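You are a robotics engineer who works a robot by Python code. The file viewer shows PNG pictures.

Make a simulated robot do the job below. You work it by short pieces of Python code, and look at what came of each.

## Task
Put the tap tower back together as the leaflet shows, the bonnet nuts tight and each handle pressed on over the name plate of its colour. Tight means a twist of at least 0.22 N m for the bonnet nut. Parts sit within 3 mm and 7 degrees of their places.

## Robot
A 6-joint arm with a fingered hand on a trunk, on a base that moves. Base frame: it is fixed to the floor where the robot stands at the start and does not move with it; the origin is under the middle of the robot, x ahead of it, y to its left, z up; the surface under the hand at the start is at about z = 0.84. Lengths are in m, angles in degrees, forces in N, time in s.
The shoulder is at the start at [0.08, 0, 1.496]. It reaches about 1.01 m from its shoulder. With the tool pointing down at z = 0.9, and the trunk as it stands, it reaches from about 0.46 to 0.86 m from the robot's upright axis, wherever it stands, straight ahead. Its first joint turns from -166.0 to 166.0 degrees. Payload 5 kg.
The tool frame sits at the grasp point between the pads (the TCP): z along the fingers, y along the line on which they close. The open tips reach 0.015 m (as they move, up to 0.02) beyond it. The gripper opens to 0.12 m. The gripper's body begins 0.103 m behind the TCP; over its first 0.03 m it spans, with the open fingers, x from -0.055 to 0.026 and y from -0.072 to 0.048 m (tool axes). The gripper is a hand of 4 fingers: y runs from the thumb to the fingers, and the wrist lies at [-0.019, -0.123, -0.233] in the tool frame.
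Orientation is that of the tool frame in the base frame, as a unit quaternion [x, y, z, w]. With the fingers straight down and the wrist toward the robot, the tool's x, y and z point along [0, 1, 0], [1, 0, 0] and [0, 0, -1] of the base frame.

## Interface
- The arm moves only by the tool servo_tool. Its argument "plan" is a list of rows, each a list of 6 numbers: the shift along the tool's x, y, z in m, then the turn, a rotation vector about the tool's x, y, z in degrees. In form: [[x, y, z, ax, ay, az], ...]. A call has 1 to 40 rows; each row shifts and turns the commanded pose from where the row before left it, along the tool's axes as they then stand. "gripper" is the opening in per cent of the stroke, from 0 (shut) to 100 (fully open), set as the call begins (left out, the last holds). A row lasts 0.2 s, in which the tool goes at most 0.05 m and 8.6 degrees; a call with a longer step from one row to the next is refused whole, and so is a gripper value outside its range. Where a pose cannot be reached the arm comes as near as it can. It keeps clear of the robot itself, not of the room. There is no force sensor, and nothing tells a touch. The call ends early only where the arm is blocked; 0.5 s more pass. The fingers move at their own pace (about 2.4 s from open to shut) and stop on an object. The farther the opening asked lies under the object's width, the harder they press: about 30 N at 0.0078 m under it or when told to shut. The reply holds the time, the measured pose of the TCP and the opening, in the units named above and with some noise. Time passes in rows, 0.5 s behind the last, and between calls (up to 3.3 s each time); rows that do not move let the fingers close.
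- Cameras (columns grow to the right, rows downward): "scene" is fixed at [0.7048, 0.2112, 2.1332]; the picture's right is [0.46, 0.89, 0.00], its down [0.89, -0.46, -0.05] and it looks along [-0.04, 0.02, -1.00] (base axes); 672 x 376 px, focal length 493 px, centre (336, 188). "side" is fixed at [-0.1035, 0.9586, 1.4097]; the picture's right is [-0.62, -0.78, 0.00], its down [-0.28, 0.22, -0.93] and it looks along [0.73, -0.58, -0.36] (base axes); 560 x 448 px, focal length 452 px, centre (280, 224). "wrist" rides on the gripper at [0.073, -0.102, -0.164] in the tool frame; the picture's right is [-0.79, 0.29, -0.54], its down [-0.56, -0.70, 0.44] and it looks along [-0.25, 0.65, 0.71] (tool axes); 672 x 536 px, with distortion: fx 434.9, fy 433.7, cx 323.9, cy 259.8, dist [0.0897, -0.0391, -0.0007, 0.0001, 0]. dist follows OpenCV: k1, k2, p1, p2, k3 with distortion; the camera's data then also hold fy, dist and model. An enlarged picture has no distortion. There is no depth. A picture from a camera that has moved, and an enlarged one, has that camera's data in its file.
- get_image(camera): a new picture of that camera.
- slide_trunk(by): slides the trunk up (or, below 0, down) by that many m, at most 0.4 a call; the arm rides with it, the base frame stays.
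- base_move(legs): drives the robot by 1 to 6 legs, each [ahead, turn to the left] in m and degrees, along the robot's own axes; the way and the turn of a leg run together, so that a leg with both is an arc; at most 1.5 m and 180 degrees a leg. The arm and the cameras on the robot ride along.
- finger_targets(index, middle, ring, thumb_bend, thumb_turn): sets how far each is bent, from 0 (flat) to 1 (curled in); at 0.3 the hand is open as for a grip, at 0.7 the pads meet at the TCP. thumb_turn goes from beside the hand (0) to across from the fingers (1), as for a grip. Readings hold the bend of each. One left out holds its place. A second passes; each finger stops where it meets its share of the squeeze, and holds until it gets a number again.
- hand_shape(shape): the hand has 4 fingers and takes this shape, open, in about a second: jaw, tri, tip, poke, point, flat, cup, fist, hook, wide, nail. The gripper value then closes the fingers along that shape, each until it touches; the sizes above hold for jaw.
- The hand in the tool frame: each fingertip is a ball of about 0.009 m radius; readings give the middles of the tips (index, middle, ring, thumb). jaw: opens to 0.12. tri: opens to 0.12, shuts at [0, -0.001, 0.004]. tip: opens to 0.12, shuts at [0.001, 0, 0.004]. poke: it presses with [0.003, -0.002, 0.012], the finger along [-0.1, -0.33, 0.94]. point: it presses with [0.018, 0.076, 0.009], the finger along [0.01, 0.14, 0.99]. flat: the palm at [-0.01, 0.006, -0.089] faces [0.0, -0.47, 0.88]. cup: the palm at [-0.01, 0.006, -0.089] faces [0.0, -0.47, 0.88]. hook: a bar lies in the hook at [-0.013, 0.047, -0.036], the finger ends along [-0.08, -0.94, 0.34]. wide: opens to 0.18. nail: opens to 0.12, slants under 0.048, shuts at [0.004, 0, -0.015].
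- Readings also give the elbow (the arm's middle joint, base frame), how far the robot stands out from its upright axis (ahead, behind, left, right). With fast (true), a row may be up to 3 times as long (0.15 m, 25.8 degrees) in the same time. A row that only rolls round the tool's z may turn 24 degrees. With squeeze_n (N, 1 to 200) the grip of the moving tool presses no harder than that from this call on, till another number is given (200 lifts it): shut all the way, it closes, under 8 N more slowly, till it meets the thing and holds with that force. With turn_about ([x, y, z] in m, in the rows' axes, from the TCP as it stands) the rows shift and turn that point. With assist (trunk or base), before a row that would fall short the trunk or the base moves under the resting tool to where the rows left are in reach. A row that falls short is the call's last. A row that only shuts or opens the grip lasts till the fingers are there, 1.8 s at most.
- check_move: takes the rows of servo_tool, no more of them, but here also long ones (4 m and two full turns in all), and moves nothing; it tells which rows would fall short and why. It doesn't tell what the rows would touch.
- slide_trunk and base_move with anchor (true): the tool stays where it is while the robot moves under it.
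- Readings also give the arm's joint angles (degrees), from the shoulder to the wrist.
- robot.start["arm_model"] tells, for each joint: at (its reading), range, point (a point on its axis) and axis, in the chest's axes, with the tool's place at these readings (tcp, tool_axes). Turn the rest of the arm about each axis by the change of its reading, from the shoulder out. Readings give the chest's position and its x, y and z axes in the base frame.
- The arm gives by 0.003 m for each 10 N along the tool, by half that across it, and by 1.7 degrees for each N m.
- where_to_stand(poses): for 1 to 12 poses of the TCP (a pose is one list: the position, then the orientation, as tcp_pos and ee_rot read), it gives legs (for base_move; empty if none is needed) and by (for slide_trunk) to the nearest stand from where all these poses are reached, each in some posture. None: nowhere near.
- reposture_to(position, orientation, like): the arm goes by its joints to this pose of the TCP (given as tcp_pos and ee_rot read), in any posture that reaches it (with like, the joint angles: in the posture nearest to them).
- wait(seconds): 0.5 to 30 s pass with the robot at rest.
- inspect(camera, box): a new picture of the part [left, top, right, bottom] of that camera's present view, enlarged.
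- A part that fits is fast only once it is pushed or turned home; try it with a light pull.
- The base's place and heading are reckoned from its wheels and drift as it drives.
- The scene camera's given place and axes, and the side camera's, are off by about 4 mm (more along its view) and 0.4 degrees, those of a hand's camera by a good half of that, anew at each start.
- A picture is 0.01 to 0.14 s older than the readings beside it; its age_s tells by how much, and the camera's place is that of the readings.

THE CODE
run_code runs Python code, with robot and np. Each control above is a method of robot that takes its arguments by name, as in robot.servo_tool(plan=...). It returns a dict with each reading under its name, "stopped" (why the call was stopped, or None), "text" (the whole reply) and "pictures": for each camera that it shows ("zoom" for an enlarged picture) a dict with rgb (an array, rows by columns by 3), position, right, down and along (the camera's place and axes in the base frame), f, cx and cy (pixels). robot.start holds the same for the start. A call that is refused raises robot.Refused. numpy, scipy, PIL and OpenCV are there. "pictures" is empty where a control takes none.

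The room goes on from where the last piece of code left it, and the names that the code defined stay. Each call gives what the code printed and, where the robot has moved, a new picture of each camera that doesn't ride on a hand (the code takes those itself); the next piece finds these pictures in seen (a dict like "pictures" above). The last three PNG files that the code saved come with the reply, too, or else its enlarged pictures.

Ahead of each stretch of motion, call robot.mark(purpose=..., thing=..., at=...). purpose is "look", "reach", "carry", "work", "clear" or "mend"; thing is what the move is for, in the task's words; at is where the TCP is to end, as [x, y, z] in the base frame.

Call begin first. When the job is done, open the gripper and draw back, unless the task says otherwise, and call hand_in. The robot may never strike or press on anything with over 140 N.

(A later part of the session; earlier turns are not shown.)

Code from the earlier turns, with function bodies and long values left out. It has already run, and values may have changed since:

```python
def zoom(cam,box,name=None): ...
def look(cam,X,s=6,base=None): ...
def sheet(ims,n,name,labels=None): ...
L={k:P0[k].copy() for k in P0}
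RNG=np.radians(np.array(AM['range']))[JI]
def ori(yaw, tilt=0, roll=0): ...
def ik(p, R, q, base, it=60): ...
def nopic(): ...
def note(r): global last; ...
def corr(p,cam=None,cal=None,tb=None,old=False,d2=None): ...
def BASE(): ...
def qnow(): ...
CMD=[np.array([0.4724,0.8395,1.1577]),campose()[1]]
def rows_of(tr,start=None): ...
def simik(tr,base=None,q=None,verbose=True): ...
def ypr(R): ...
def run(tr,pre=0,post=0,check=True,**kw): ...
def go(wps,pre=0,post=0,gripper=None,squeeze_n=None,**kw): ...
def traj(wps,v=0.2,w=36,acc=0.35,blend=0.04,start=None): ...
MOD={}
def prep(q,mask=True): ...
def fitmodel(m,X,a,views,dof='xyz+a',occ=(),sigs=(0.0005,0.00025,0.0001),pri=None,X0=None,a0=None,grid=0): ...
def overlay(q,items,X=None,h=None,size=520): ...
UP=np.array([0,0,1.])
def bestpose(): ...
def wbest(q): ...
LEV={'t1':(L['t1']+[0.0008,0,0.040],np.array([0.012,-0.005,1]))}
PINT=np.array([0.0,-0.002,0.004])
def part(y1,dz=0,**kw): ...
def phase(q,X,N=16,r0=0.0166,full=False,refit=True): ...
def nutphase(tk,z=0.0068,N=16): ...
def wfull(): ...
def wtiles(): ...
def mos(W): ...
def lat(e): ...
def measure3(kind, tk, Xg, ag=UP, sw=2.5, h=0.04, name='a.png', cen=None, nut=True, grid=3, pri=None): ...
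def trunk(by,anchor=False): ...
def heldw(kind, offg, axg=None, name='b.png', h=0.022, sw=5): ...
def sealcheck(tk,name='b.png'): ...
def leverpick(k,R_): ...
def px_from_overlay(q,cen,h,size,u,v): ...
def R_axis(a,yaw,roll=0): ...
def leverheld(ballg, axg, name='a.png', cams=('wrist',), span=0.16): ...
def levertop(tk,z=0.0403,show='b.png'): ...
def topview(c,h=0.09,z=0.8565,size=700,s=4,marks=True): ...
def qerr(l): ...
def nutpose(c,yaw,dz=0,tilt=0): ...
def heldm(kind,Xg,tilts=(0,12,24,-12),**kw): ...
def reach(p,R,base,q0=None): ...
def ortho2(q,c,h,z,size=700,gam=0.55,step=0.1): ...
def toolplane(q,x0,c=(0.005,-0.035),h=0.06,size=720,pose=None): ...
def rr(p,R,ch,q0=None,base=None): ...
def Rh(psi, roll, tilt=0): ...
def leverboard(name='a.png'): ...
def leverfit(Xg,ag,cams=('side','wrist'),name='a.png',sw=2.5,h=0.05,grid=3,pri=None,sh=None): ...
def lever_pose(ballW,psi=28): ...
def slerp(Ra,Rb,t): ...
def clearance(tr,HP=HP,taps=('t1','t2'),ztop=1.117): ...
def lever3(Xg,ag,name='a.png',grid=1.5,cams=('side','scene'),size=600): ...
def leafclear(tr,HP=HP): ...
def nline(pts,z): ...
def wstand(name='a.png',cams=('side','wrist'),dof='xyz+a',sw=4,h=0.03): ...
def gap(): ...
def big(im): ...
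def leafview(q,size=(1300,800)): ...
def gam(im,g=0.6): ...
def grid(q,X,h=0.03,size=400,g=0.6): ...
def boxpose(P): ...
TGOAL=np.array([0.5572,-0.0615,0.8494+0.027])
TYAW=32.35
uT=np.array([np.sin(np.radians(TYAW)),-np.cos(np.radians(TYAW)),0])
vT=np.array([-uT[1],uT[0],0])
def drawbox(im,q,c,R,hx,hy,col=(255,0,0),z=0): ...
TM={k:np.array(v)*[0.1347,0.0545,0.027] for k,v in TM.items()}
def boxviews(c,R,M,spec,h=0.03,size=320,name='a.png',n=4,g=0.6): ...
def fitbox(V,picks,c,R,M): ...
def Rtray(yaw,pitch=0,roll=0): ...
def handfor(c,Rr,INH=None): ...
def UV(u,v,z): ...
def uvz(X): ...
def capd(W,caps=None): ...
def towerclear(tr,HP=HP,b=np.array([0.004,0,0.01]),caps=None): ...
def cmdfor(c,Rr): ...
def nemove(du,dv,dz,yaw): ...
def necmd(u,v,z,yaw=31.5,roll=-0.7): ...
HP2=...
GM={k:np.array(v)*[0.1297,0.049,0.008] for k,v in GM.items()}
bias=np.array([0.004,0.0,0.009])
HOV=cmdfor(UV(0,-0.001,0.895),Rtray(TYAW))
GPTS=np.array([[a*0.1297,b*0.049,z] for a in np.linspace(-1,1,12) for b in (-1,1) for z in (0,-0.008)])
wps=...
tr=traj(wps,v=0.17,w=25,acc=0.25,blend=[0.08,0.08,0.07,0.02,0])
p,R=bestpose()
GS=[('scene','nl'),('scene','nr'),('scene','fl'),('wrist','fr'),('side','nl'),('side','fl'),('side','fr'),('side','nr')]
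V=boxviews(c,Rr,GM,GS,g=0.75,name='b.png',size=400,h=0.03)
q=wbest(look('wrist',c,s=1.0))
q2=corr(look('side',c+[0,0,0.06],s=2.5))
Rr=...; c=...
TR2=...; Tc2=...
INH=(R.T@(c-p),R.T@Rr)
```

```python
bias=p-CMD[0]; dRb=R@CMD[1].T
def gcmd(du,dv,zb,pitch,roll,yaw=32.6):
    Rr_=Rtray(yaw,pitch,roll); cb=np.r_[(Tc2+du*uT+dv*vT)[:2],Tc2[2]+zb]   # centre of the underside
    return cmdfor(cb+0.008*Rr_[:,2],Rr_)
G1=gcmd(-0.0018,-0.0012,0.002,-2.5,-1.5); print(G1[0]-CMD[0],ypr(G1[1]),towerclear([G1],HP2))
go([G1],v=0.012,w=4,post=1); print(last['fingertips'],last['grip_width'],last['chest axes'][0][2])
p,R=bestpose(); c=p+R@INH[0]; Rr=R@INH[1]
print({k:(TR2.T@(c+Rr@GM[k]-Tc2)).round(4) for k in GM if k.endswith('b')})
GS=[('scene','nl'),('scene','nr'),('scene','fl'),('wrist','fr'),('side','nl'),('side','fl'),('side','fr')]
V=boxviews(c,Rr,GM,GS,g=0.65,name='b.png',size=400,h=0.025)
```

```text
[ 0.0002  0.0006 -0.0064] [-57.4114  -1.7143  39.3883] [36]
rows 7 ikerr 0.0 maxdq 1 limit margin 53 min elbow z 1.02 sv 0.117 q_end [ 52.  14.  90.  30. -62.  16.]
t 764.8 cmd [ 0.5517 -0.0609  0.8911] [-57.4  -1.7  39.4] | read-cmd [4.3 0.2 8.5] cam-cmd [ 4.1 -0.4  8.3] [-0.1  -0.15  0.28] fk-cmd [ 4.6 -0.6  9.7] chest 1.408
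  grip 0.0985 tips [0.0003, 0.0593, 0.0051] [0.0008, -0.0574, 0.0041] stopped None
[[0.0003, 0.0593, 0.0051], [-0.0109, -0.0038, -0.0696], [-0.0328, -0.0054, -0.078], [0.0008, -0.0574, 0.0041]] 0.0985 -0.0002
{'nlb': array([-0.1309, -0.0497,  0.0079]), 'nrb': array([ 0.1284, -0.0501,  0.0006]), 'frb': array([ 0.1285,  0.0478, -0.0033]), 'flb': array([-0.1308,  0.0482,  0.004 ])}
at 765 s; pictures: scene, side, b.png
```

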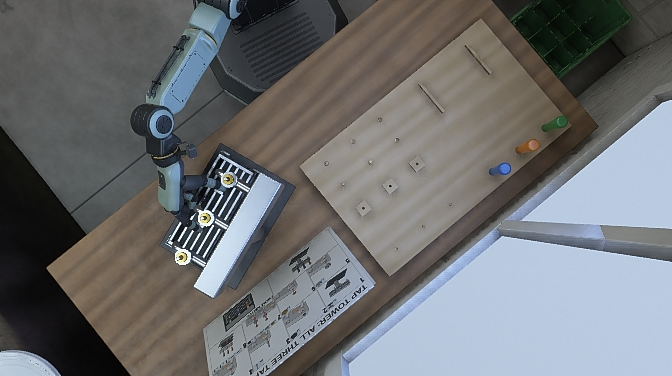

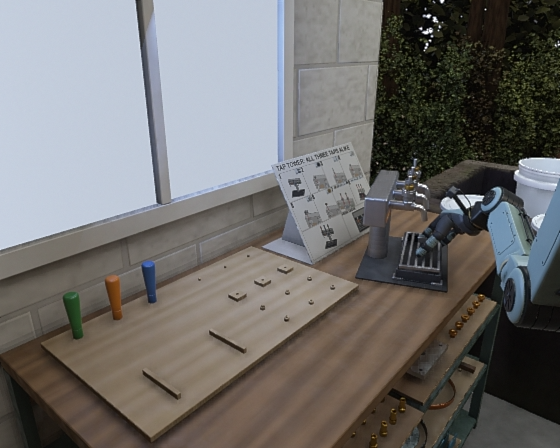

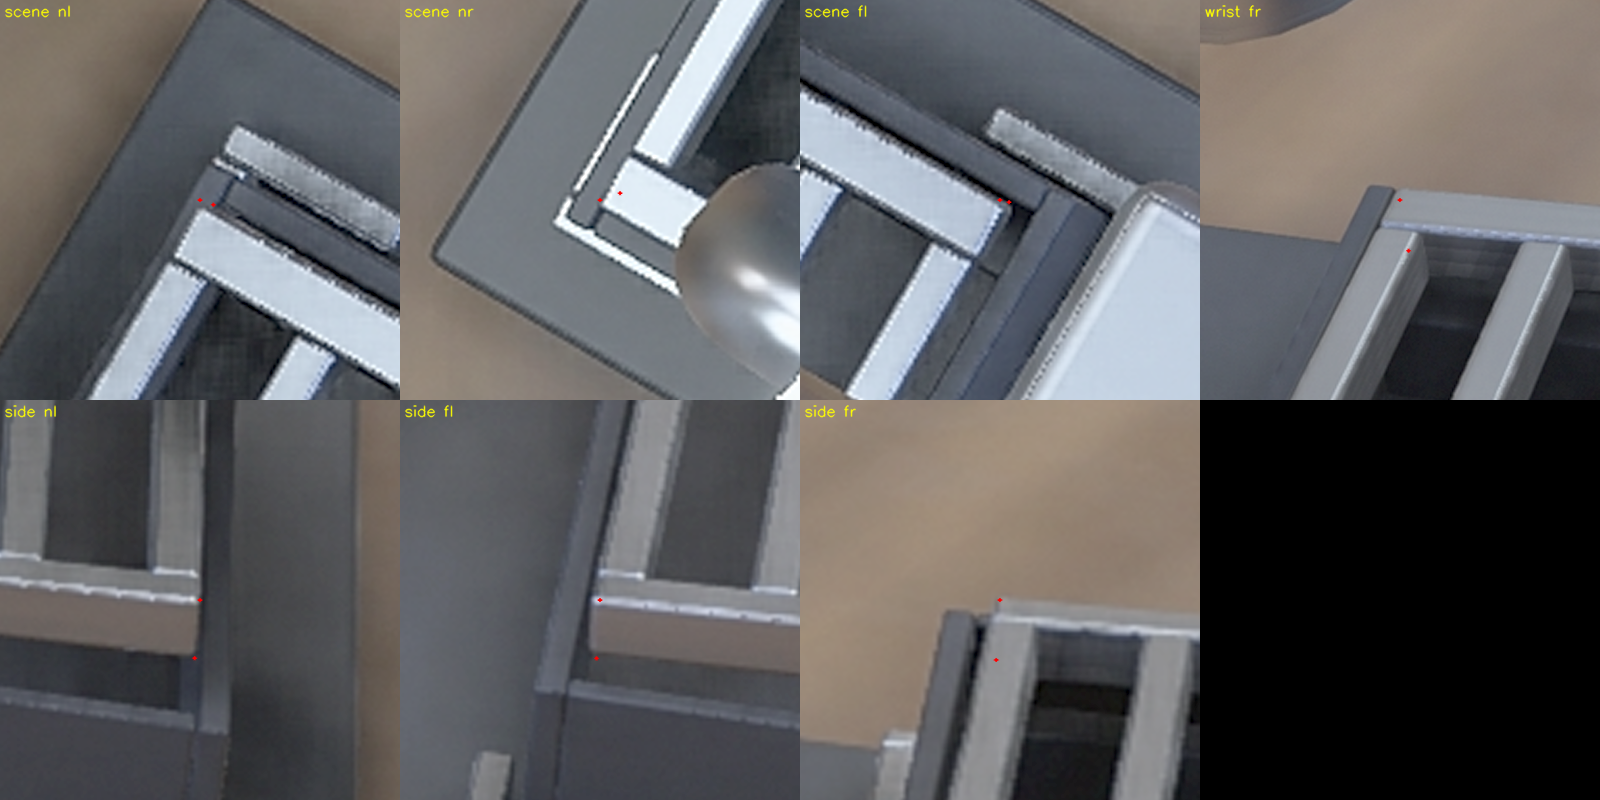

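```python
c,Rr=fitbox(V,[('scene nl','nl',201,209),('scene nr','nr',200,206),('scene fl','fl',212,205),('wrist fr','fr',200,190),('side nl','nl',199,202),('side nl','nlb',194,256),('side fl','fl',193,202),('side fl','flb',189,250),('side fr','fr',197,197)],c,Rr,GM)
cb={k:(TR2.T@(c+Rr@GM[k]-Tc2)).round(4) for k in GM if k.endswith('b')}; print(cb)
INH=(R.T@(c-p),R.T@Rr); bias=p-CMD[0]; dRb=R@CMD[1].T
mid=np.mean(list(cb.values()),0); print(mid)
assert abs(mid[0])<0.0012 and abs(mid[1])<0.0015
yw=np.degrees(np.arctan2(Rr[0,0],-Rr[1,0]))
G2=gcmd(0.0002,0.0,-0.002,-0.8,-1.0,32.65); G3=gcmd(0.0001,0.0,-0.0085,0,0,32.65); print(G2[0]-CMD[0],G3[0]-CMD[0],ypr(G3[1]))
go([G2,G3],v=0.01,w=3,blend=0.002,post=1); print(last['fingertips'],last['grip_width'],last['chest axes'][0][2])
p,R=bestpose(); c=p+R@INH[0]; Rr=R@INH[1]; print(p-CMD[0]-bias)
print({k:(TR2.T@(c+Rr@GM[k]-Tc2)).round(4) for k in GM if k.endswith('b')})
V=boxviews(c,Rr,GM,GS,g=0.65,name='b.png',size=400,h=0.025)
```

```text
res [0.3 0.1 1.3 0.5 0.6 0.6 0.6 0.8 0.3]
c [ 0.5564 -0.0617  0.8877] yaw 32.52 pitch(far up) -2.3 roll(right up) -1.34
{'nlb': array([-0.1302, -0.049 ,  0.0076]), 'nrb': array([ 0.1291, -0.0497,  0.0008]), 'frb': array([ 0.1292,  0.0482, -0.0029]), 'flb': array([-0.1301,  0.0489,  0.0038])}
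[-0.0005 -0.0004  0.0023]
[ 0.0002 -0.0006 -0.0043] [-0.0003 -0.0003 -0.0109] [-57.2739  -0.3675  41.679 ]
rows 9 ikerr 0.1 maxdq 1 limit margin 53 min elbow z 1.02 sv 0.113 q_end [ 53.  13.  87.  34. -59.  12.]
t 766.9 cmd [ 0.5514 -0.0613  0.8802] [-57.3  -0.4  41.7] | read-cmd [ 5.1 -0.3  8.3] cam-cmd [ 5.3 -0.9  7. ] [-0.04 -0.09  0.26] fk-cmd [ 4.6 -1.5  8.9] chest 1.408
  grip 0.0985 tips [0.0003, 0.0593, 0.0051] [0.0008, -0.0574, 0.0041] stopped None
[[0.0003, 0.0593, 0.0051], [-0.0109, -0.0038, -0.0696], [-0.0328, -0.0054, -0.078], [0.0008, -0.0574, 0.0041]] 0.0985 -0.0002
[ 0.0006 -0.0007 -0.0008]
{'nlb': array([-0.1288, -0.0488, -0.0088]), 'nrb': array([ 0.1306, -0.049 , -0.0098]), 'frb': array([ 0.1307,  0.049 , -0.0097]), 'flb': array([-0.1287,  0.0492, -0.0087])}
at 767 s; pictures: scene, side, b.png
```

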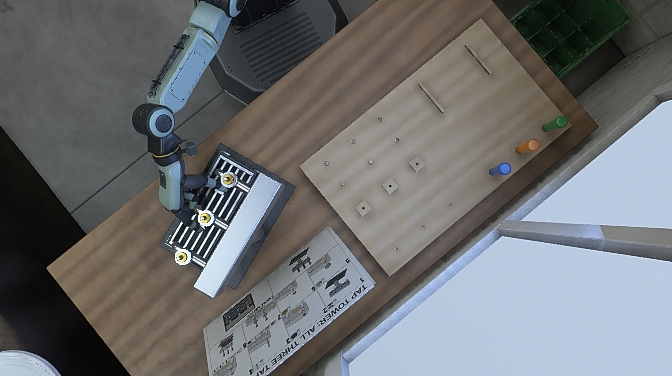

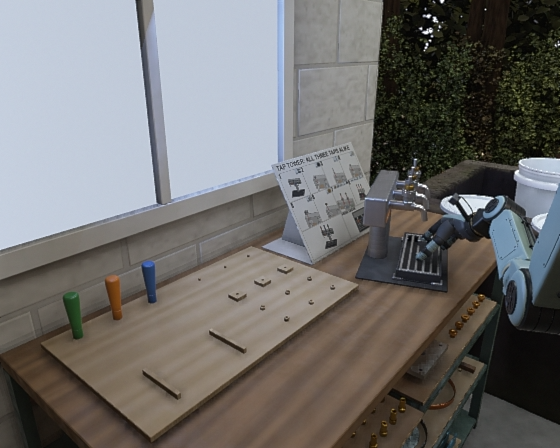

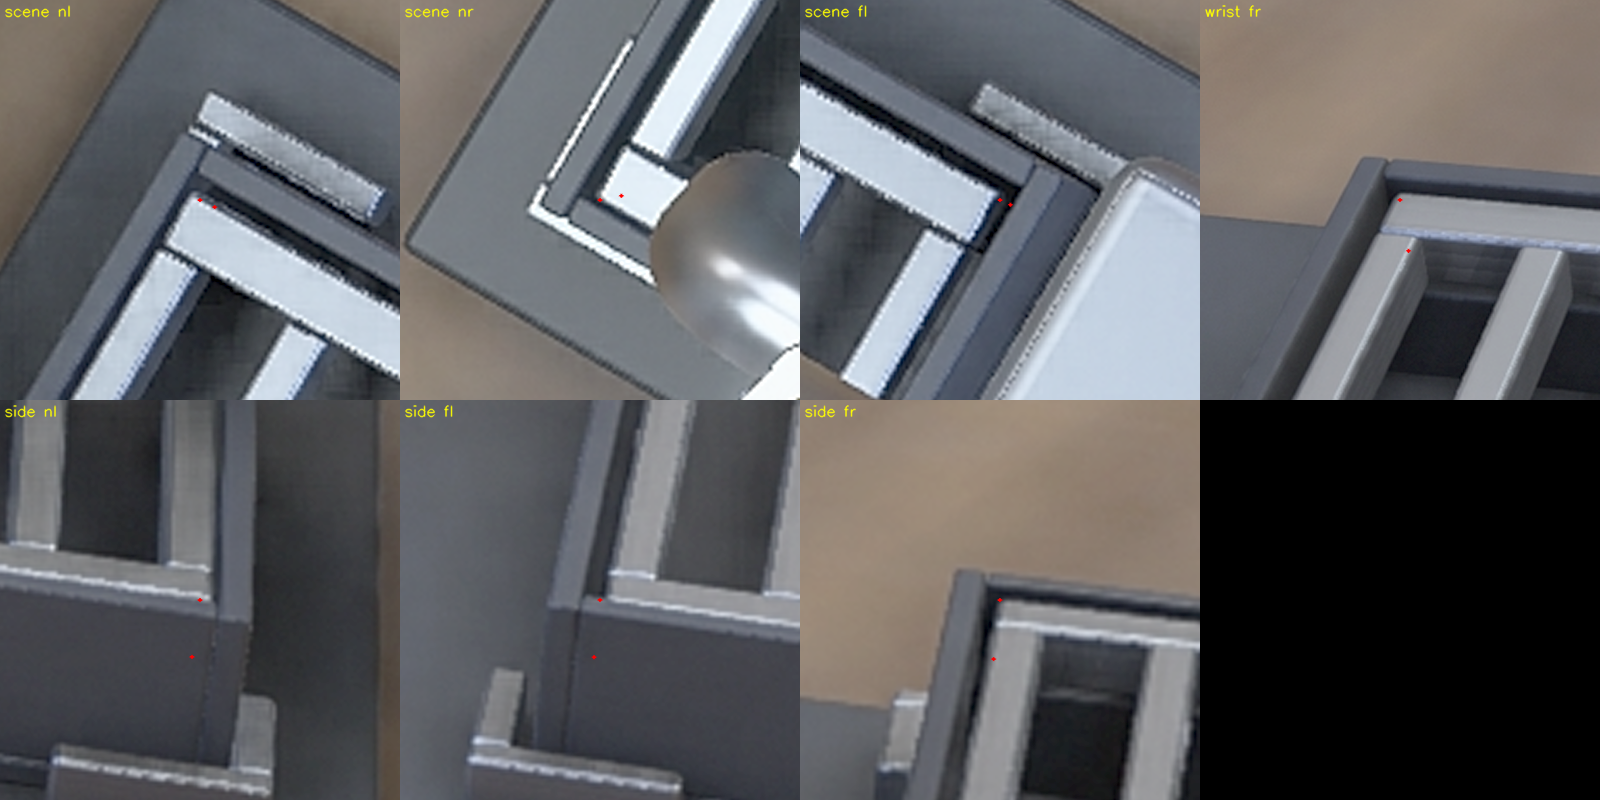

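```python
for k in ('l','L','c'): print(k,{kk:(np.round(v,4).tolist() if isinstance(v,np.ndarray) and v.size<80 else type(v)) for kk,v in MOD[k].items()})
print(LEV)
HV={}
for k in ('hG','hO','hB'):
    X=L[k]-[0,0,0.05]
    HV['side'+k]=grid(corr(look('side',X,s=6)),X,0.06,520,0.75); HV['scene'+k]=grid(corr(look('scene',X,s=6)),X,0.06,520,0.75)
sheet([HV[c_+k] for c_ in ('side','scene') for k in ('hG','hO','hB')],3,'a.png')
z=zoom('side',[305,212,351,249]); X=L['t2']+[0,0,0.02]
sheet([gam(z['rgb'],0.9),grid(corr(look('side',X,s=6)),X,0.07,448,0.8)],2,'b.png')
```

```text
l {'P': [[0.0, 0.0], [0.0024, 0.0], [0.004, -0.0016], [0.004, -0.0435], [0.0056, -0.0435], [0.0089, -0.047], [0.0089, -0.0523], [0.0056, -0.0558], [0.003, -0.0558], [0.003, -0.063], [0.0, -0.063]], 'e': <class 'list'>, 's': <class 'list'>}
L {'P': [[0.0, 0.0], [0.0024, 0.0], [0.004, -0.0016], [0.004, -0.0435], [0.0056, -0.0435], [0.0089, -0.047], [0.0089, -0.0523], [0.0056, -0.0558], [0.003, -0.0558], [0.003, -0.063], [0.0, -0.063]], 'e': <class 'list'>, 's': <class 'list'>}
c {'P': [[0.005, 0.0], [0.0103, 0.0], [0.011, -0.0007], [0.011, -0.0093], [0.0103, -0.01], [0.005, -0.01], [0.0043, -0.0093], [0.0043, -0.0007]], 'e': <class 'list'>, 's': <class 'list'>}
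{'t1': (array([0.5447, 0.0427, 1.1163]), array([0., 0., 1.])), 't2': (array([ 0.5952, -0.0378,  1.1163]), array([-0.0015,  0.0019,  1.    ])), 't3': (array([ 0.6462, -0.1185,  1.1163]), array([ 0.   , -0.004,  1.   ]))}
at 767 s; pictures: a.png, b.png
```

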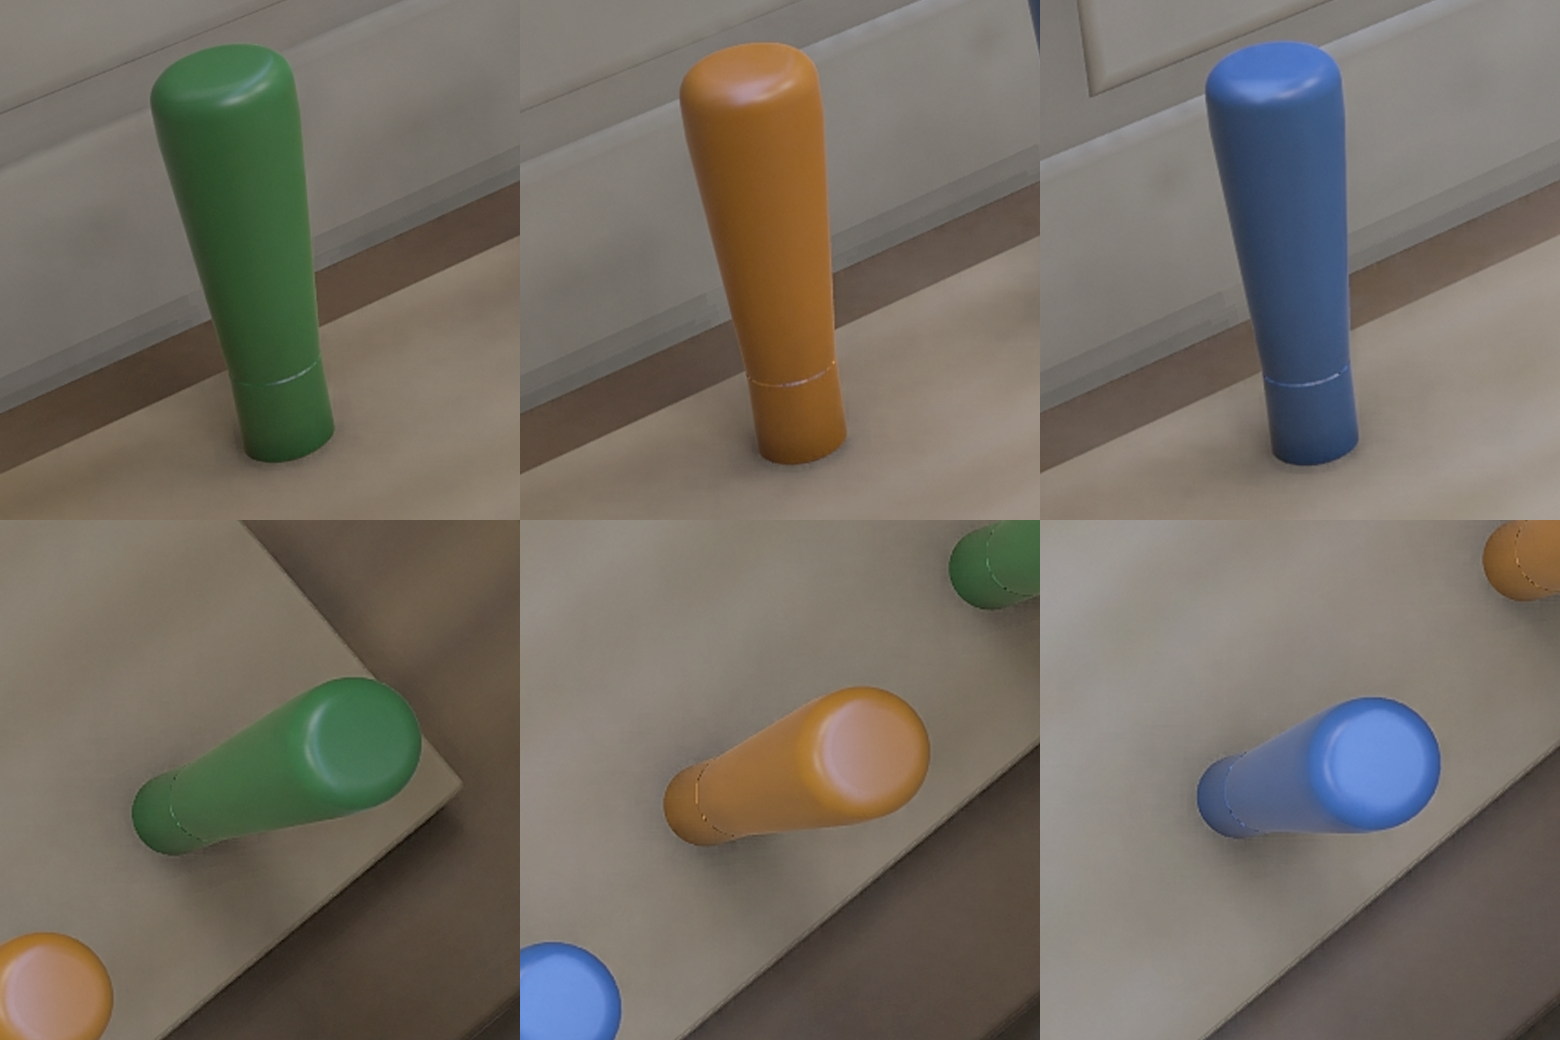

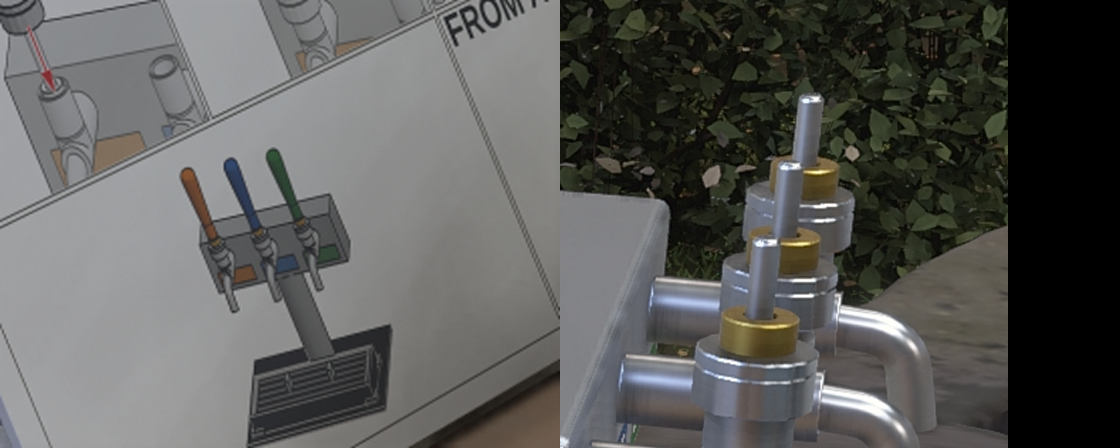

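```python
print(MOD['l']['e'],MOD['l']['s'],MOD['c']['e'],MOD['c']['s'],list(MOD['l'].keys()))
MOD['h']={'P':np.array([[0,0],[0.010,0],[0.010,0.022],[0.0146,0.086],[0.0146,0.094],[0.0134,0.0978],[0.0100,0.0995],[0,0.0995]]),'e':[1,2],'s':[(1,2),(2,3),(3,4),(4,5)]}
HB={}; ims=[]
for k in ('hG','hO','hB'):
    X=np.r_[L[k][:2],0.8565]; Vh=[prep(corr(look(c_,X+[0,0,0.05],s=6)),False) for c_ in ('side','scene')]
    X,a,s=fitmodel(MOD['h'],X,UP,Vh,'xyz+a',grid=0); HB[k]=(X,a); print(k,X.round(4),a.round(3),round(s,2))
    ims+=[overlay(q,[(MOD['h'],X,a)],X+[0,0,0.05],0.06,520) for q in Vh]
sheet(ims[0::2]+ims[1::2],3,'a.png')
for rho in (45,60,75):
  for ch in (1.408,1.47,1.53):
    print('rho',rho,'ch',ch)
    for k,psi in (('hG',15),('hG',35),('hB',15)):
        print('   ',k,psi,rr(np.r_[L[k][:2],0.925],ori(psi-90,0,rho),ch,np.radians([-40,45,60,-40,-60,120])))
    for k,psi in (('t1',10),('t1',32),('t3',10),('t3',32)):
        print('   ',k,psi,rr(np.r_[L[k][:2],1.20],ori(psi-90,0,rho),ch,np.radians([50,15,100,30,-60,30])))
```

```text
[1, 2] [(2, 3)] [0, 1, 2, 3, 6, 7] [(2, 3)] ['P', 'e', 's']
hG [0.7704 0.7992 0.8572] [-0.     0.002  1.   ] 2.17
hO [0.7888 0.7111 0.8573] [0.002 0.002 1.   ] 2.21
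hB [0.8072 0.623  0.8573] [0.003 0.    1.   ] 2.28
rho 45 ch 1.408
    hG 15 None
    hG 35 None
    hB 15 ([-34, 48, 33, -56, -65, 142], 0.046, 1.17)
    t1 10 ([34, 22, 137, -3, -104, 60], 0.139, 1.05)
    t1 32 ([46, 25, 131, 25, -103, 47], 0.152, 1.06)
    t3 10 ([43, 38, 103, 4, -85, 56], 0.168, 1.11)
    t3 32 ([50, 43, 93, 28, -86, 36], 0.152, 1.13)
rho 45 ch 1.47
    hG 15 None
    hG 35 None
    hB 15 None
    t1 10 ([34, 14, 134, -3, -92, 61], 0.138, 1.08)
    t1 32 ([46, 17, 128, 25, -94, 42], 0.149, 1.09)
    t3 10 ([43, 32, 101, 4, -78, 55], 0.158, 1.15)
    t3 32 ([50, 38, 91, 28, -79, 32], 0.145, 1.17)
rho 45 ch 1.53
    hG 15 None
    hG 35 None
    hB 15 None
    t1 10 ([34, 7, 130, -3, -81, 61], 0.13, 1.13)
    t1 32 ([46, 11, 124, 25, -84, 38], 0.142, 1.14)
    t3 10 ([43, 28, 97, 4, -69, 55], 0.145, 1.19)
    t3 32 ([50, 34, 87, 29, -73, 28], 0.136, 1.21)
rho 60 ch 1.408
    hG 15 None
    hG 35 None
    hB 15 ([-35, 43, 35, -70, -59, 161], 0.047, 1.13)
    t1 10 ([38, 13, 139, 6, -85, 68], 0.126, 1.02)
    t1 32 ([51, 18, 130, 37, -88, 50], 0.141, 1.03)
    t3 10 ([45, 31, 105, 13, -71, 61], 0.142, 1.08)
    t3 32 ([53, 38, 92, 41, -75, 38], 0.134, 1.11)
rho 60 ch 1.47
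    hG 15 None
    hG 35 None
    hB 15 None
    t1 10 ([38, 5, 135, 6, -73, 67], 0.116, 1.07)
    t1 32 ([51, 11, 126, 38, -80, 44], 0.134, 1.08)
    t3 10 ([45, 26, 102, 14, -63, 59], 0.128, 1.12)
    t3 32 ([53, 34, 89, 42, -69, 32], 0.125, 1.15)
rho 60 ch 1.53
    hG 15 None
    hG 35 None
    hB 15 None
    t1 10 ([38, -1, 129, 7, -62, 65], 0.102, 1.12)
    t1 32 ([51, 6, 121, 39, -71, 37], 0.125, 1.13)
    t3 10 ([45, 22, 97, 16, -54, 56], 0.113, 1.17)
    t3 32 ([53, 30, 83, 45, -63, 26], 0.114, 1.2)
rho 75 ch 1.408
    hG 15 None
    hG 35 None
    hB 15 None
    t1 10 ([40, 4, 137, 13, -63, 72], 0.103, 1.0)
    t1 32 ([53, 11, 127, 48, -73, 50], 0.125, 1.02)
    t3 10 ([47, 25, 104, 23, -54, 63], 0.11, 1.06)
    t3 32 ([55, 34, 89, 54, -64, 37], 0.113, 1.09)
rho 75 ch 1.47
    hG 15 None
    hG 35 None
    hB 15 None
    t1 10 ([40, -3, 131, 15, -51, 69], 0.086, 1.06)
    t1 32 ([53, 6, 121, 52, -66, 41], 0.116, 1.07)
    t3 10 ([47, 21, 99, 26, -46, 58], 0.094, 1.1)
    t3 32 ([55, 30, 84, 58, -60, 28], 0.104, 1.14)
rho 75 ch 1.53
    hG 15 None
    hG 35 None
    hB 15 None
    t1 10 ([40, -7, 124, 18, -41, 64], 0.07, 1.12)
    t1 32 ([53, 2, 115, 56, -60, 32], 0.108, 1.12)
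    t3 10 ([47, 18, 93, 31, -38, 52], 0.077, 1.16)
    t3 32 ([55, 28, 77, 63, -55, 19], 0.093, 1.19)
at 767 s; pictures: a.png
```

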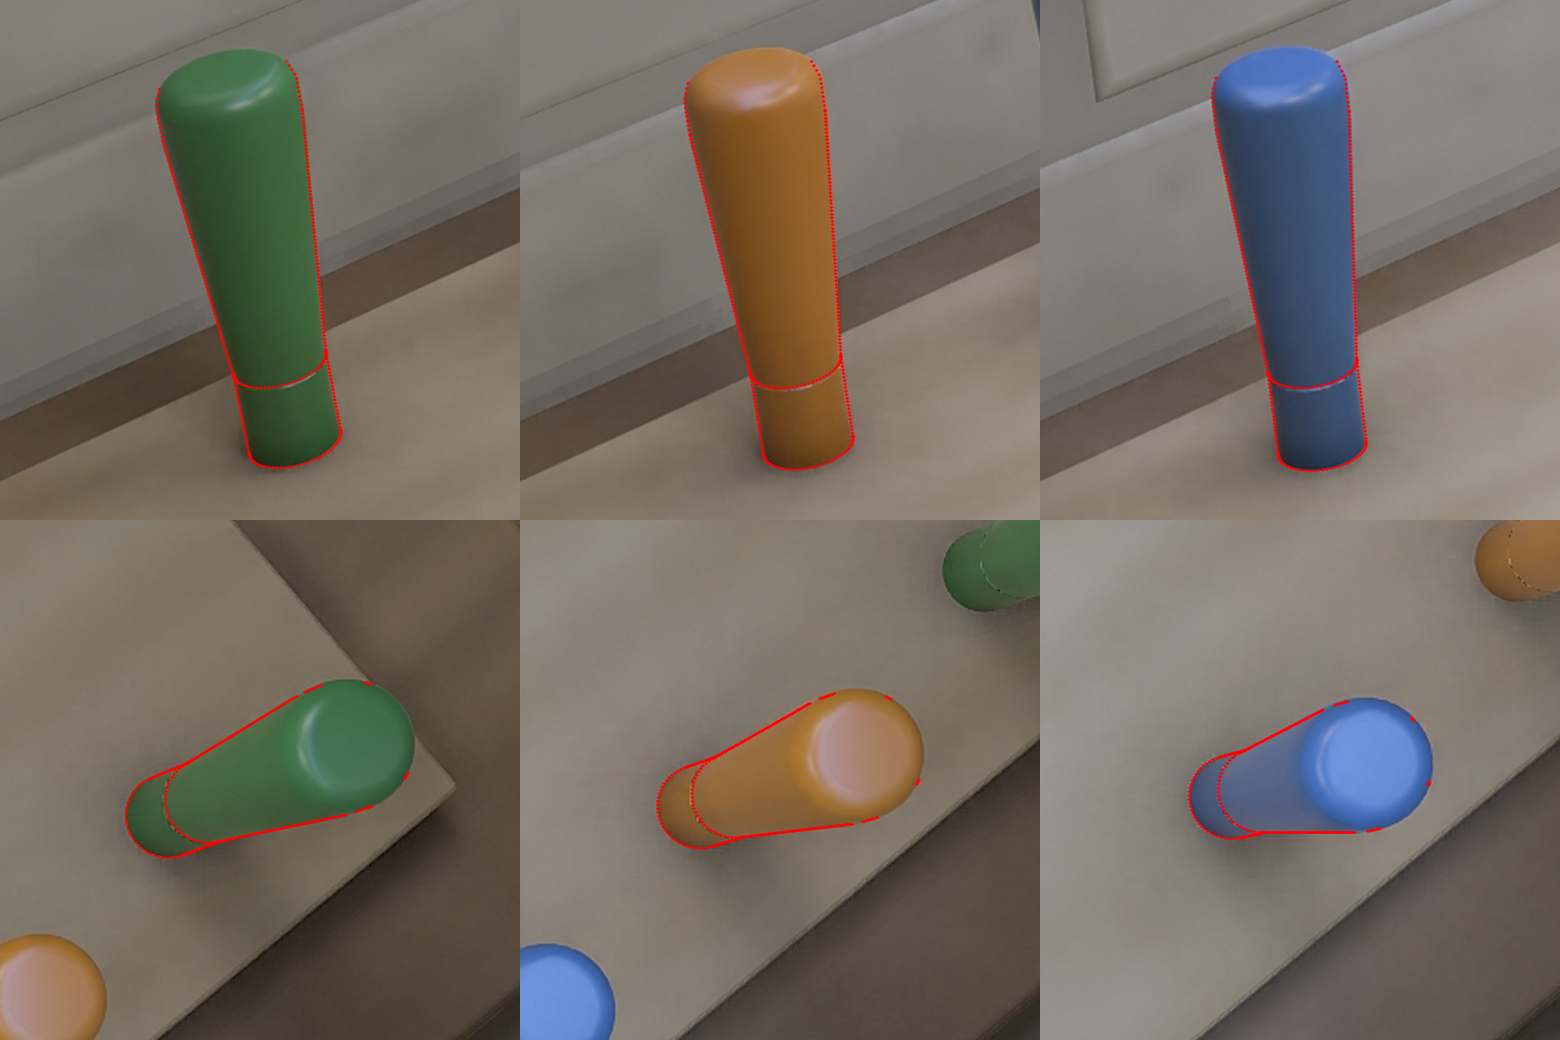

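```python
MOD['h']['P'][2,1]=0.0213
print(np.degrees(RNG).round())
for ch in (1.33,1.37,1.408):
    print('ch',ch,[(k,z,rr(np.r_[L[k][:2],z],ori(yw,0,0),ch)) for k,yw in (('hG',30),('hO',26),('hB',20)) for z in (0.938,)], rr(np.r_[L['hG'][:2],1.0],ori(30),ch))
for ch in (1.48,1.52,1.555):
    for k in ('t1','t2','t3'):
        print(ch,k,[(yw,rr(np.r_[L[k][:2],1.205],ori(yw,0,0),ch)) for yw in (-25,0,25)])
print(last['trunk travel left (down, up)']); nopic()
```

```text
[[-164.  164.]
 [ -66.  124.]
 [   2.  147.]
 [-164.  164.]
 [-115.  115.]
 [-172.  172.]]
ch 1.33 [('hG', 0.938, ([-32, 69, 18, -2, -51, 4], 0.014, 1.22)), ('hO', 0.938, ([-26, 57, 44, 0, -64, 1], 0.074, 1.14)), ('hB', 0.938, ([-20, 52, 54, 0, -69, 0], 0.096, 1.11))] ([-32, 68, 32, -2, -63, 3], 0.045, 1.21)
ch 1.37 [('hG', 0.938, None), ('hO', 0.938, ([-26, 57, 38, 0, -58, 1], 0.061, 1.18)), ('hB', 0.938, ([-20, 51, 49, 0, -64, 0], 0.087, 1.15))] ([-32, 68, 26, -2, -57, 3], 0.031, 1.25)
ch 1.408 [('hG', 0.938, None), ('hO', 0.938, ([-26, 58, 29, -1, -50, 1], 0.04, 1.23)), ('hB', 0.938, ([-20, 51, 43, 0, -58, 1], 0.074, 1.18))] None
1.48 t1 [(-25, None), (0, None), (25, None)]
1.48 t2 [(-25, ([39, 40, 102, 8, -106, -8], 0.181, 1.19)), (0, ([43, 43, 95, 25, -107, -28], 0.166, 1.21)), (25, ([45, 49, 83, 38, -112, -49], 0.142, 1.24))]
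1.48 t3 [(-25, ([42, 50, 80, 10, -94, -12], 0.145, 1.25)), (0, ([45, 55, 70, 25, -96, -35], 0.122, 1.28)), (25, ([47, 63, 52, 35, -99, -61], 0.083, 1.33))]
1.52 t1 [(-25, ([34, 27, 119, 6, -110, -5], 0.176, 1.18)), (0, ([40, 30, 113, 24, -111, -24], 0.185, 1.19)), (25, None)]
1.52 t2 [(-25, ([39, 36, 101, 8, -101, -9], 0.181, 1.21)), (0, ([43, 40, 94, 25, -103, -30], 0.165, 1.23)), (25, ([45, 46, 82, 37, -109, -52], 0.141, 1.26))]
1.52 t3 [(-25, ([42, 47, 79, 10, -90, -13], 0.145, 1.27)), (0, ([45, 52, 69, 25, -92, -37], 0.12, 1.3)), (25, ([47, 60, 51, 35, -96, -63], 0.08, 1.35))]
1.555 t1 [(-25, ([34, 24, 118, 5, -104, -6], 0.177, 1.2)), (0, ([40, 27, 112, 24, -107, -26], 0.184, 1.21)), (25, ([43, 32, 102, 37, -113, -46], 0.175, 1.23))]
1.555 t2 [(-25, ([39, 33, 100, 8, -96, -10], 0.18, 1.24)), (0, ([43, 37, 92, 24, -99, -32], 0.163, 1.25)), (25, ([45, 43, 80, 36, -105, -54], 0.139, 1.28))]
1.555 t3 [(-25, ([42, 44, 78, 10, -86, -14], 0.143, 1.29)), (0, ([45, 49, 67, 25, -89, -39], 0.117, 1.32)), (25, ([47, 59, 48, 35, -93, -65], 0.075, 1.38))]
[-0.687, 0.153]
at 767 s; pictures: n.png
```

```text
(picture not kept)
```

```python
for ch in (1.26,1.30,1.34,1.37,1.408):
    print('ch',ch,[(t,rr(np.r_[L['hG'][:2],0.938],ori(30,t,0),ch)) for t in (0,5,10)])
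print()
for ch in (1.34,1.408):
    print('ch',ch,[(t,x,rr(np.r_[L['hG'][:2]-x*np.array([0.87,0.5]),1.04],ori(30,t,0),ch)) for t in (5,) for x in (0,0.03,0.06)])
nopic()
```

```text
ch 1.26 [(0, ([-32, 68, 33, -2, -64, 3], 0.047, 1.14)), (5, ([-32, 61, 45, -2, -65, 3], 0.076, 1.1)), (10, ([-32, 57, 53, -2, -63, 3], 0.096, 1.07))]
ch 1.3 [(0, ([-32, 67, 28, -2, -58, 3], 0.035, 1.18)), (5, ([-32, 60, 41, -2, -59, 3], 0.068, 1.13)), (10, ([-32, 55, 50, -3, -58, 3], 0.09, 1.1))]
ch 1.34 [(0, ([-32, 72, 12, -2, -46, 4], 0.0, 1.25)), (5, ([-32, 60, 35, -2, -53, 4], 0.055, 1.17)), (10, ([-32, 54, 45, -3, -52, 4], 0.079, 1.13))]
ch 1.37 [(0, None), (5, ([-32, 61, 28, -3, -47, 4], 0.038, 1.2)), (10, ([-32, 54, 40, -3, -47, 4], 0.067, 1.16))]
ch 1.408 [(0, None), (5, None), (10, ([-32, 56, 30, -4, -39, 5], 0.044, 1.21))]

ch 1.34 [(5, 0, ([-32, 63, 47, -2, -67, 3], 0.078, 1.19)), (5, 0.03, ([-32, 56, 60, -2, -74, 3], 0.108, 1.15)), (5, 0.06, ([-33, 52, 70, -2, -79, 3], 0.13, 1.12))]
ch 1.408 [(5, 0, ([-32, 60, 41, -2, -59, 3], 0.066, 1.24)), (5, 0.03, ([-32, 53, 55, -2, -66, 3], 0.1, 1.19)), (5, 0.06, ([-33, 47, 66, -2, -72, 3], 0.125, 1.16))]
at 767 s; pictures: n.png
```

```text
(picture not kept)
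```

```python
RH_=ori(30,7,0); bH=np.array([0.003,0.001,0.011])
def hgrip(k,R_,zg=0.078): return HB[k][0]+[0,0,zg]-R_@PINT
P0=hgrip('hG',RH_)-bH-0.09*np.array([0.866,0.5,0])+[0,0,0.06+0.088]
HPO=np.vstack([HP2,[[x,y,z] for x in (-0.02,0.02) for y in (-0.08,0.08) for z in (0.012,-0.03)]])
wps=[(CMD[0]+[0,0,0.03]-0.012*vT,CMD[1]),(UV(-0.06,-0.075,0.935),ori(-48,0,40)),(UV(-0.25,-0.06,0.98),ori(-22,3,28)),(np.array([0.60,0.42,1.05]),ori(8,6,8)),(P0,RH_)]
tr=traj(wps,v=0.22,w=40,blend=[0.015,0.04,0.1,0.12,0]); simik(tr); print(towerclear(tr,HPO)); print([round(float((p_+bias+HPO@R_.T)[:,2].min()),3) for p_,R_ in tr])
q=qnow()
for p_,R_ in tr[::3]:
    q,e,ps,s=ik(p_,R_,q,BASE()); print(p_.round(3),np.degrees(q).round(),round(s,3),np.round(ps[2],2))
print(P0); nopic()
```

```text
rows 26 ikerr 0.1 maxdq 9 limit margin 11 min elbow z 1.00 sv 0.115 q_end [-33.  44.  79.  -2. -79.   3.]
[39, 38, 54, 54, 48, 34, 23, 44, 69, 73, 73, 68, 86, 112, 152, 191, 227, 262, 298, 337, 376, 417, 458, 494, 516, 524]
[0.875, 0.895, 0.908, 0.921, 0.931, 0.941, 0.95, 0.961, 0.971, 0.98, 0.988, 0.995, 1.004, 1.012, 1.02, 1.027, 1.034, 1.039, 1.044, 1.047, 1.051, 1.054, 1.058, 1.061, 1.063, 1.064]
[ 0.549 -0.063  0.889] [ 54.  13.  89.  34. -60.  13.] 0.115 [0.14 0.22 1.02]
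[ 0.466 -0.044  0.934] [ 63.  10. 102.  41. -78.   3.] 0.141 [0.11 0.23 1.01]
[0.404 0.066 0.966] [ 63.   0. 121.  44. -95.  -7.] 0.156 [0.08 0.29 1.  ]
[0.426 0.188 0.996] [ 46.  -4. 135.  38. -98.  -6.] 0.14 [0.06 0.32 1.  ]
[0.503 0.291 1.02 ] [ 20.   2. 135.  23. -96.   1.] 0.139 [0.11 0.31 1.  ]
[0.576 0.398 1.043] [  0.  13. 127.  12. -96.   4.] 0.155 [0.19 0.32 1.02]
[0.627 0.519 1.058] [-15.  23. 115.   4. -94.   4.] 0.17 [0.24 0.37 1.05]
[0.661 0.646 1.068] [-26.  33.  99.  -0. -87.   4.] 0.179 [0.28 0.44 1.09]
[0.688 0.745 1.076] [-32.  43.  81.  -2. -80.   3.] 0.157 [0.31 0.49 1.13]
[0.6908 0.754  1.0764]
at 767 s; pictures: n.png
```

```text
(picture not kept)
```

```python
wps=[(CMD[0]+[0,0,0.03]-0.012*vT,CMD[1]),(UV(-0.06,-0.085,0.935),ori(-48,0,40)),(UV(-0.25,-0.07,0.975),ori(-22,3,28)),(np.array([0.60,0.42,1.05]),ori(8,6,8)),(P0,RH_)]
tr=traj(wps,v=0.22,w=40,blend=[0.015,0.04,0.1,0.12,0]); print(min(towerclear(tr,HPO)))
robot.mark(purpose='clear',thing='grille',at=(wps[0][0]+bias).round(4).tolist())
run([],post=1,gripper=100); assert last['grip_width']>0.108
robot.mark(purpose='reach',thing='green handle',at=hgrip('hG',RH_).round(4).tolist())
run(tr); note(robot.hand_shape(shape='tri')); trunk(-0.088)
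p,R=bestpose(); print(p-CMD[0],ypr(R),last['fingertips'])
V=boxviews(Tc2-[0,0,0.002],TR2,GM,[('scene','nl'),('scene','nr'),('scene','fl'),('side','nl'),('side','fl'),('side','fr'),('side','nr')],g=0.65,name='b.png',size=400,h=0.025)
X=HB['hG'][0]; Vh=[prep(wbest(look('wrist',X+[0,0,0.05],s=2.5)),False),prep(corr(look('side',X+[0,0,0.05],s=6)),False)]
sheet([overlay(q,[(MOD['h'],X,UP)],X+[0,0,0.05],0.07,520) for q in Vh],2,'a.png')
```

```text
29
t 768.6 cmd [ 0.5514 -0.0613  0.8802] [-57.3  -0.4  41.7] | read-cmd [ 4.9 -0.1  7.9] cam-cmd [ 3.9 -1.9 10. ] [-0.12 -0.16  0.23] fk-cmd [ 4.2 -1.4  9.3] chest 1.408
  grip 0.1183 tips [0.0008, 0.0666, 0.0037] [-0.0001, -0.0698, 0.0019] stopped None
rows 27 ikerr 0.1 maxdq 9 limit margin 11 min elbow z 1.00 sv 0.115 q_end [-33.  44.  79.  -2. -79.   3.]
t 774.7 cmd [0.6908 0.754  1.0764] [30.  7.  0.] | read-cmd [ 2.6  2.1 10. ] cam-cmd [2.3 1.3 8.7] [0.1  0.   0.34] fk-cmd [ 2.7  0.2 10.9] chest 1.408
  grip 0.1182 tips [0.0008, 0.0666, 0.0037] [-0.0001, -0.0698, 0.0019] stopped None
t 777.2 cmd [0.6908 0.754  0.989 ] [30.  7.  0.] | read-cmd [ 3.2  1.  10.4] cam-cmd [3.5 0.2 9.2] [ 0.05 -0.05  0.17] fk-cmd [2.7 0.7 9.8] chest 1.3206
  grip 0.118 tips [0.0105, 0.0683, 0.0043] [-0.0001, -0.0698, 0.0019] stopped None
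[0.0031 0.0006 0.0098] [30.1557  7.0476  0.0991] [[0.0105, 0.0683, 0.0043], [-0.012, 0.0689, 0.0044], [-0.0334, -0.0078, -0.0651], [-0.0001, -0.0698, 0.0019]]
at 777 s; pictures: scene, side, b.png, a.png
```

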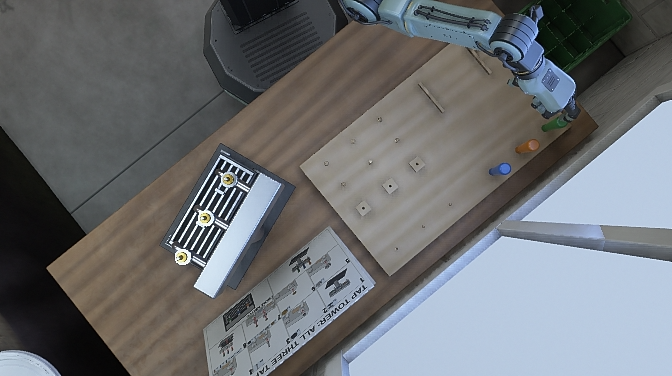

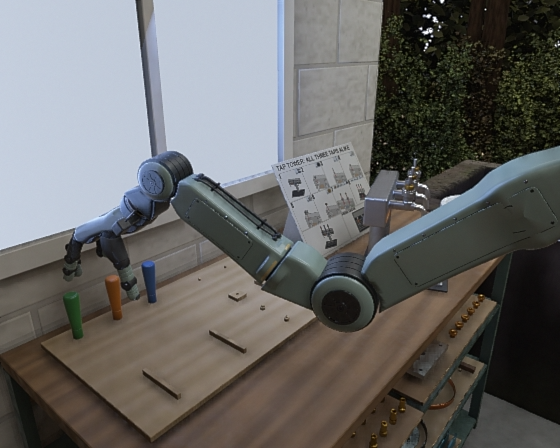

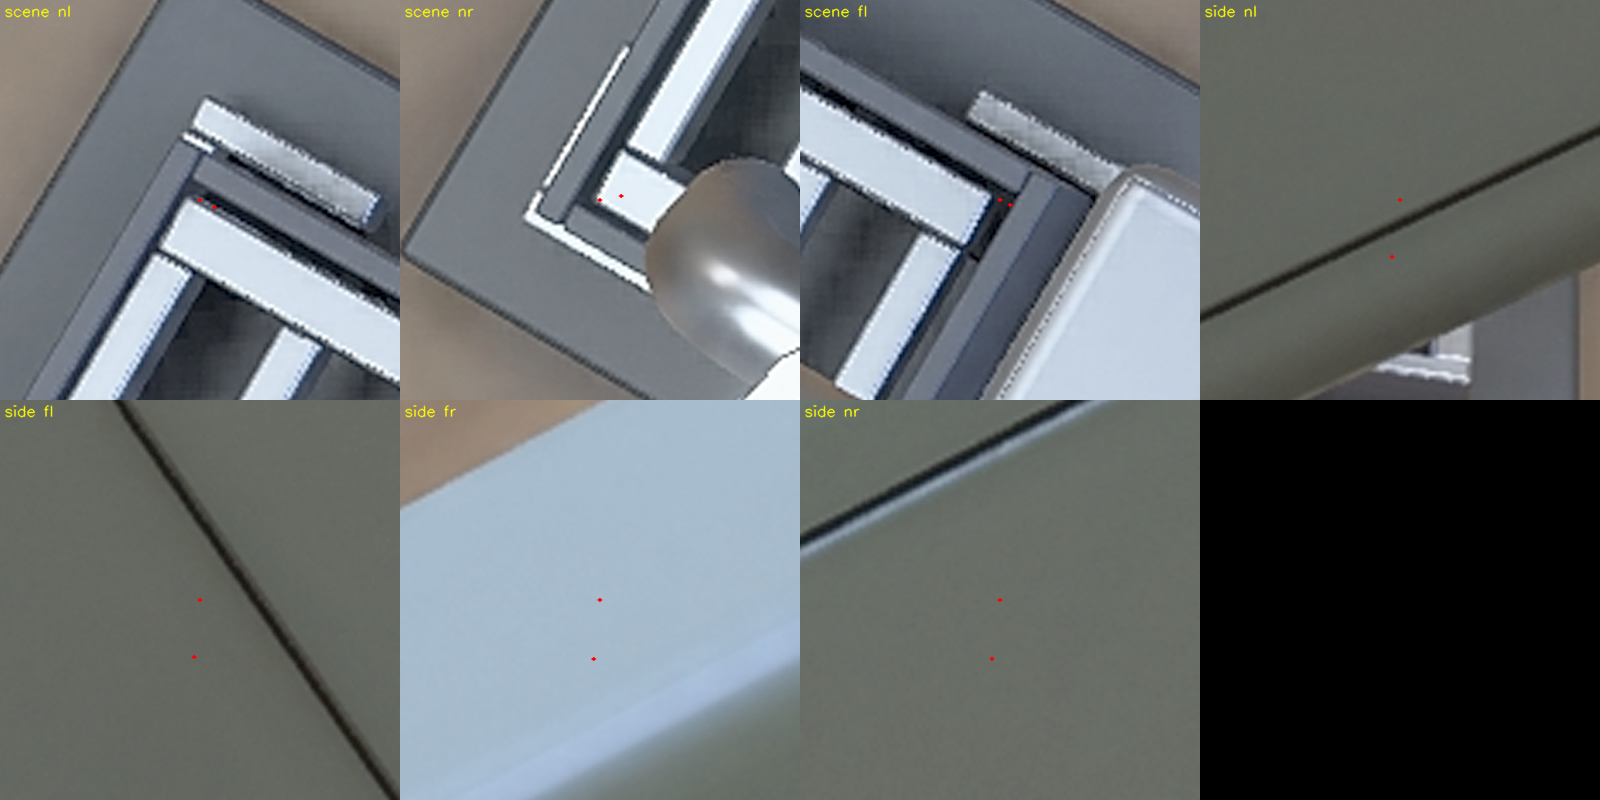

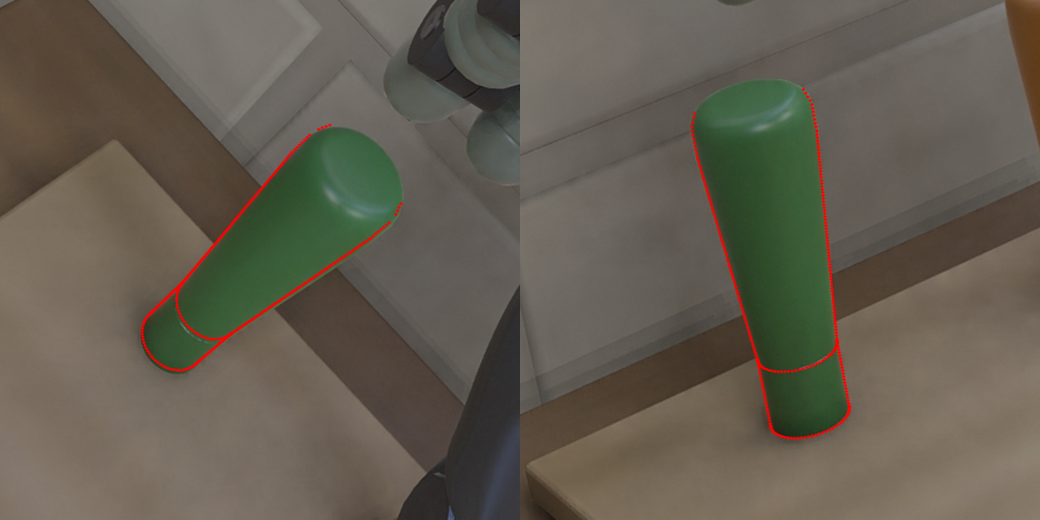

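```python
bH=np.array([0.0038,0.0008,0.0102])
Pg=hgrip('hG',RH_)-bH
go([(Pg+[0,0,0.05],RH_),(Pg,RH_)],v=0.075,blend=0.015,gripper=38,pre=1,post=1)
def hcheck(k):
    p,R=bestpose(); X=HB[k][0]; e=R.T@(X+[0,0,0.078]-p)-PINT; print('handle - pinch (tool)',(e*1e3).round(1),'bias',((p-CMD[0])*1e3).round(1))
    Vh=[prep(wbest(look('wrist',X+[0,0,0.055],s=2.5)),False),prep(corr(look('side',X+[0,0,0.055],s=6)),False)]
    Xw,a,s=fitmodel(MOD['h'],X,UP,Vh[:1],'xy',grid=2); print('wrist fit',(R.T@(Xw-X)*1e3).round(1),round(s,2))
    sheet([overlay(q,[(MOD['h'],X,UP)],X+[0,0,0.06],0.07,520) for q in Vh],2,'a.png'); return e
e=hcheck('hG'); print(last['fingertips'])
```

```text
rows 10 ikerr 0.0 maxdq 6 limit margin 37 min elbow z 1.06 sv 0.072 q_end [-32.  57.  42.  -3. -55.   4.]
t 781.4 cmd [0.7679 0.7992 0.9292] [30.  7.  0.] | read-cmd [2.4 0.7 7.8] cam-cmd [3.  0.9 8. ] [0.09 0.12 0.2 ] fk-cmd [ 2.6 -0.1  7.5] chest 1.3206
  grip 0.0452 tips [0.0111, 0.0316, 0.0047] [-0.0001, -0.0335, 0.0044] stopped None
handle - pinch (tool) [-0.3  1.4 -2.3] bias [2.7 0.4 7.8]
wrist fit [ 0.6 -1.5 -0.2] 0.73
[[0.0111, 0.0316, 0.0047], [-0.0111, 0.0324, 0.004], [-0.0334, -0.0078, -0.0651], [-0.0001, -0.0335, 0.0044]]
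at 781 s; pictures: scene, side, a.png
```

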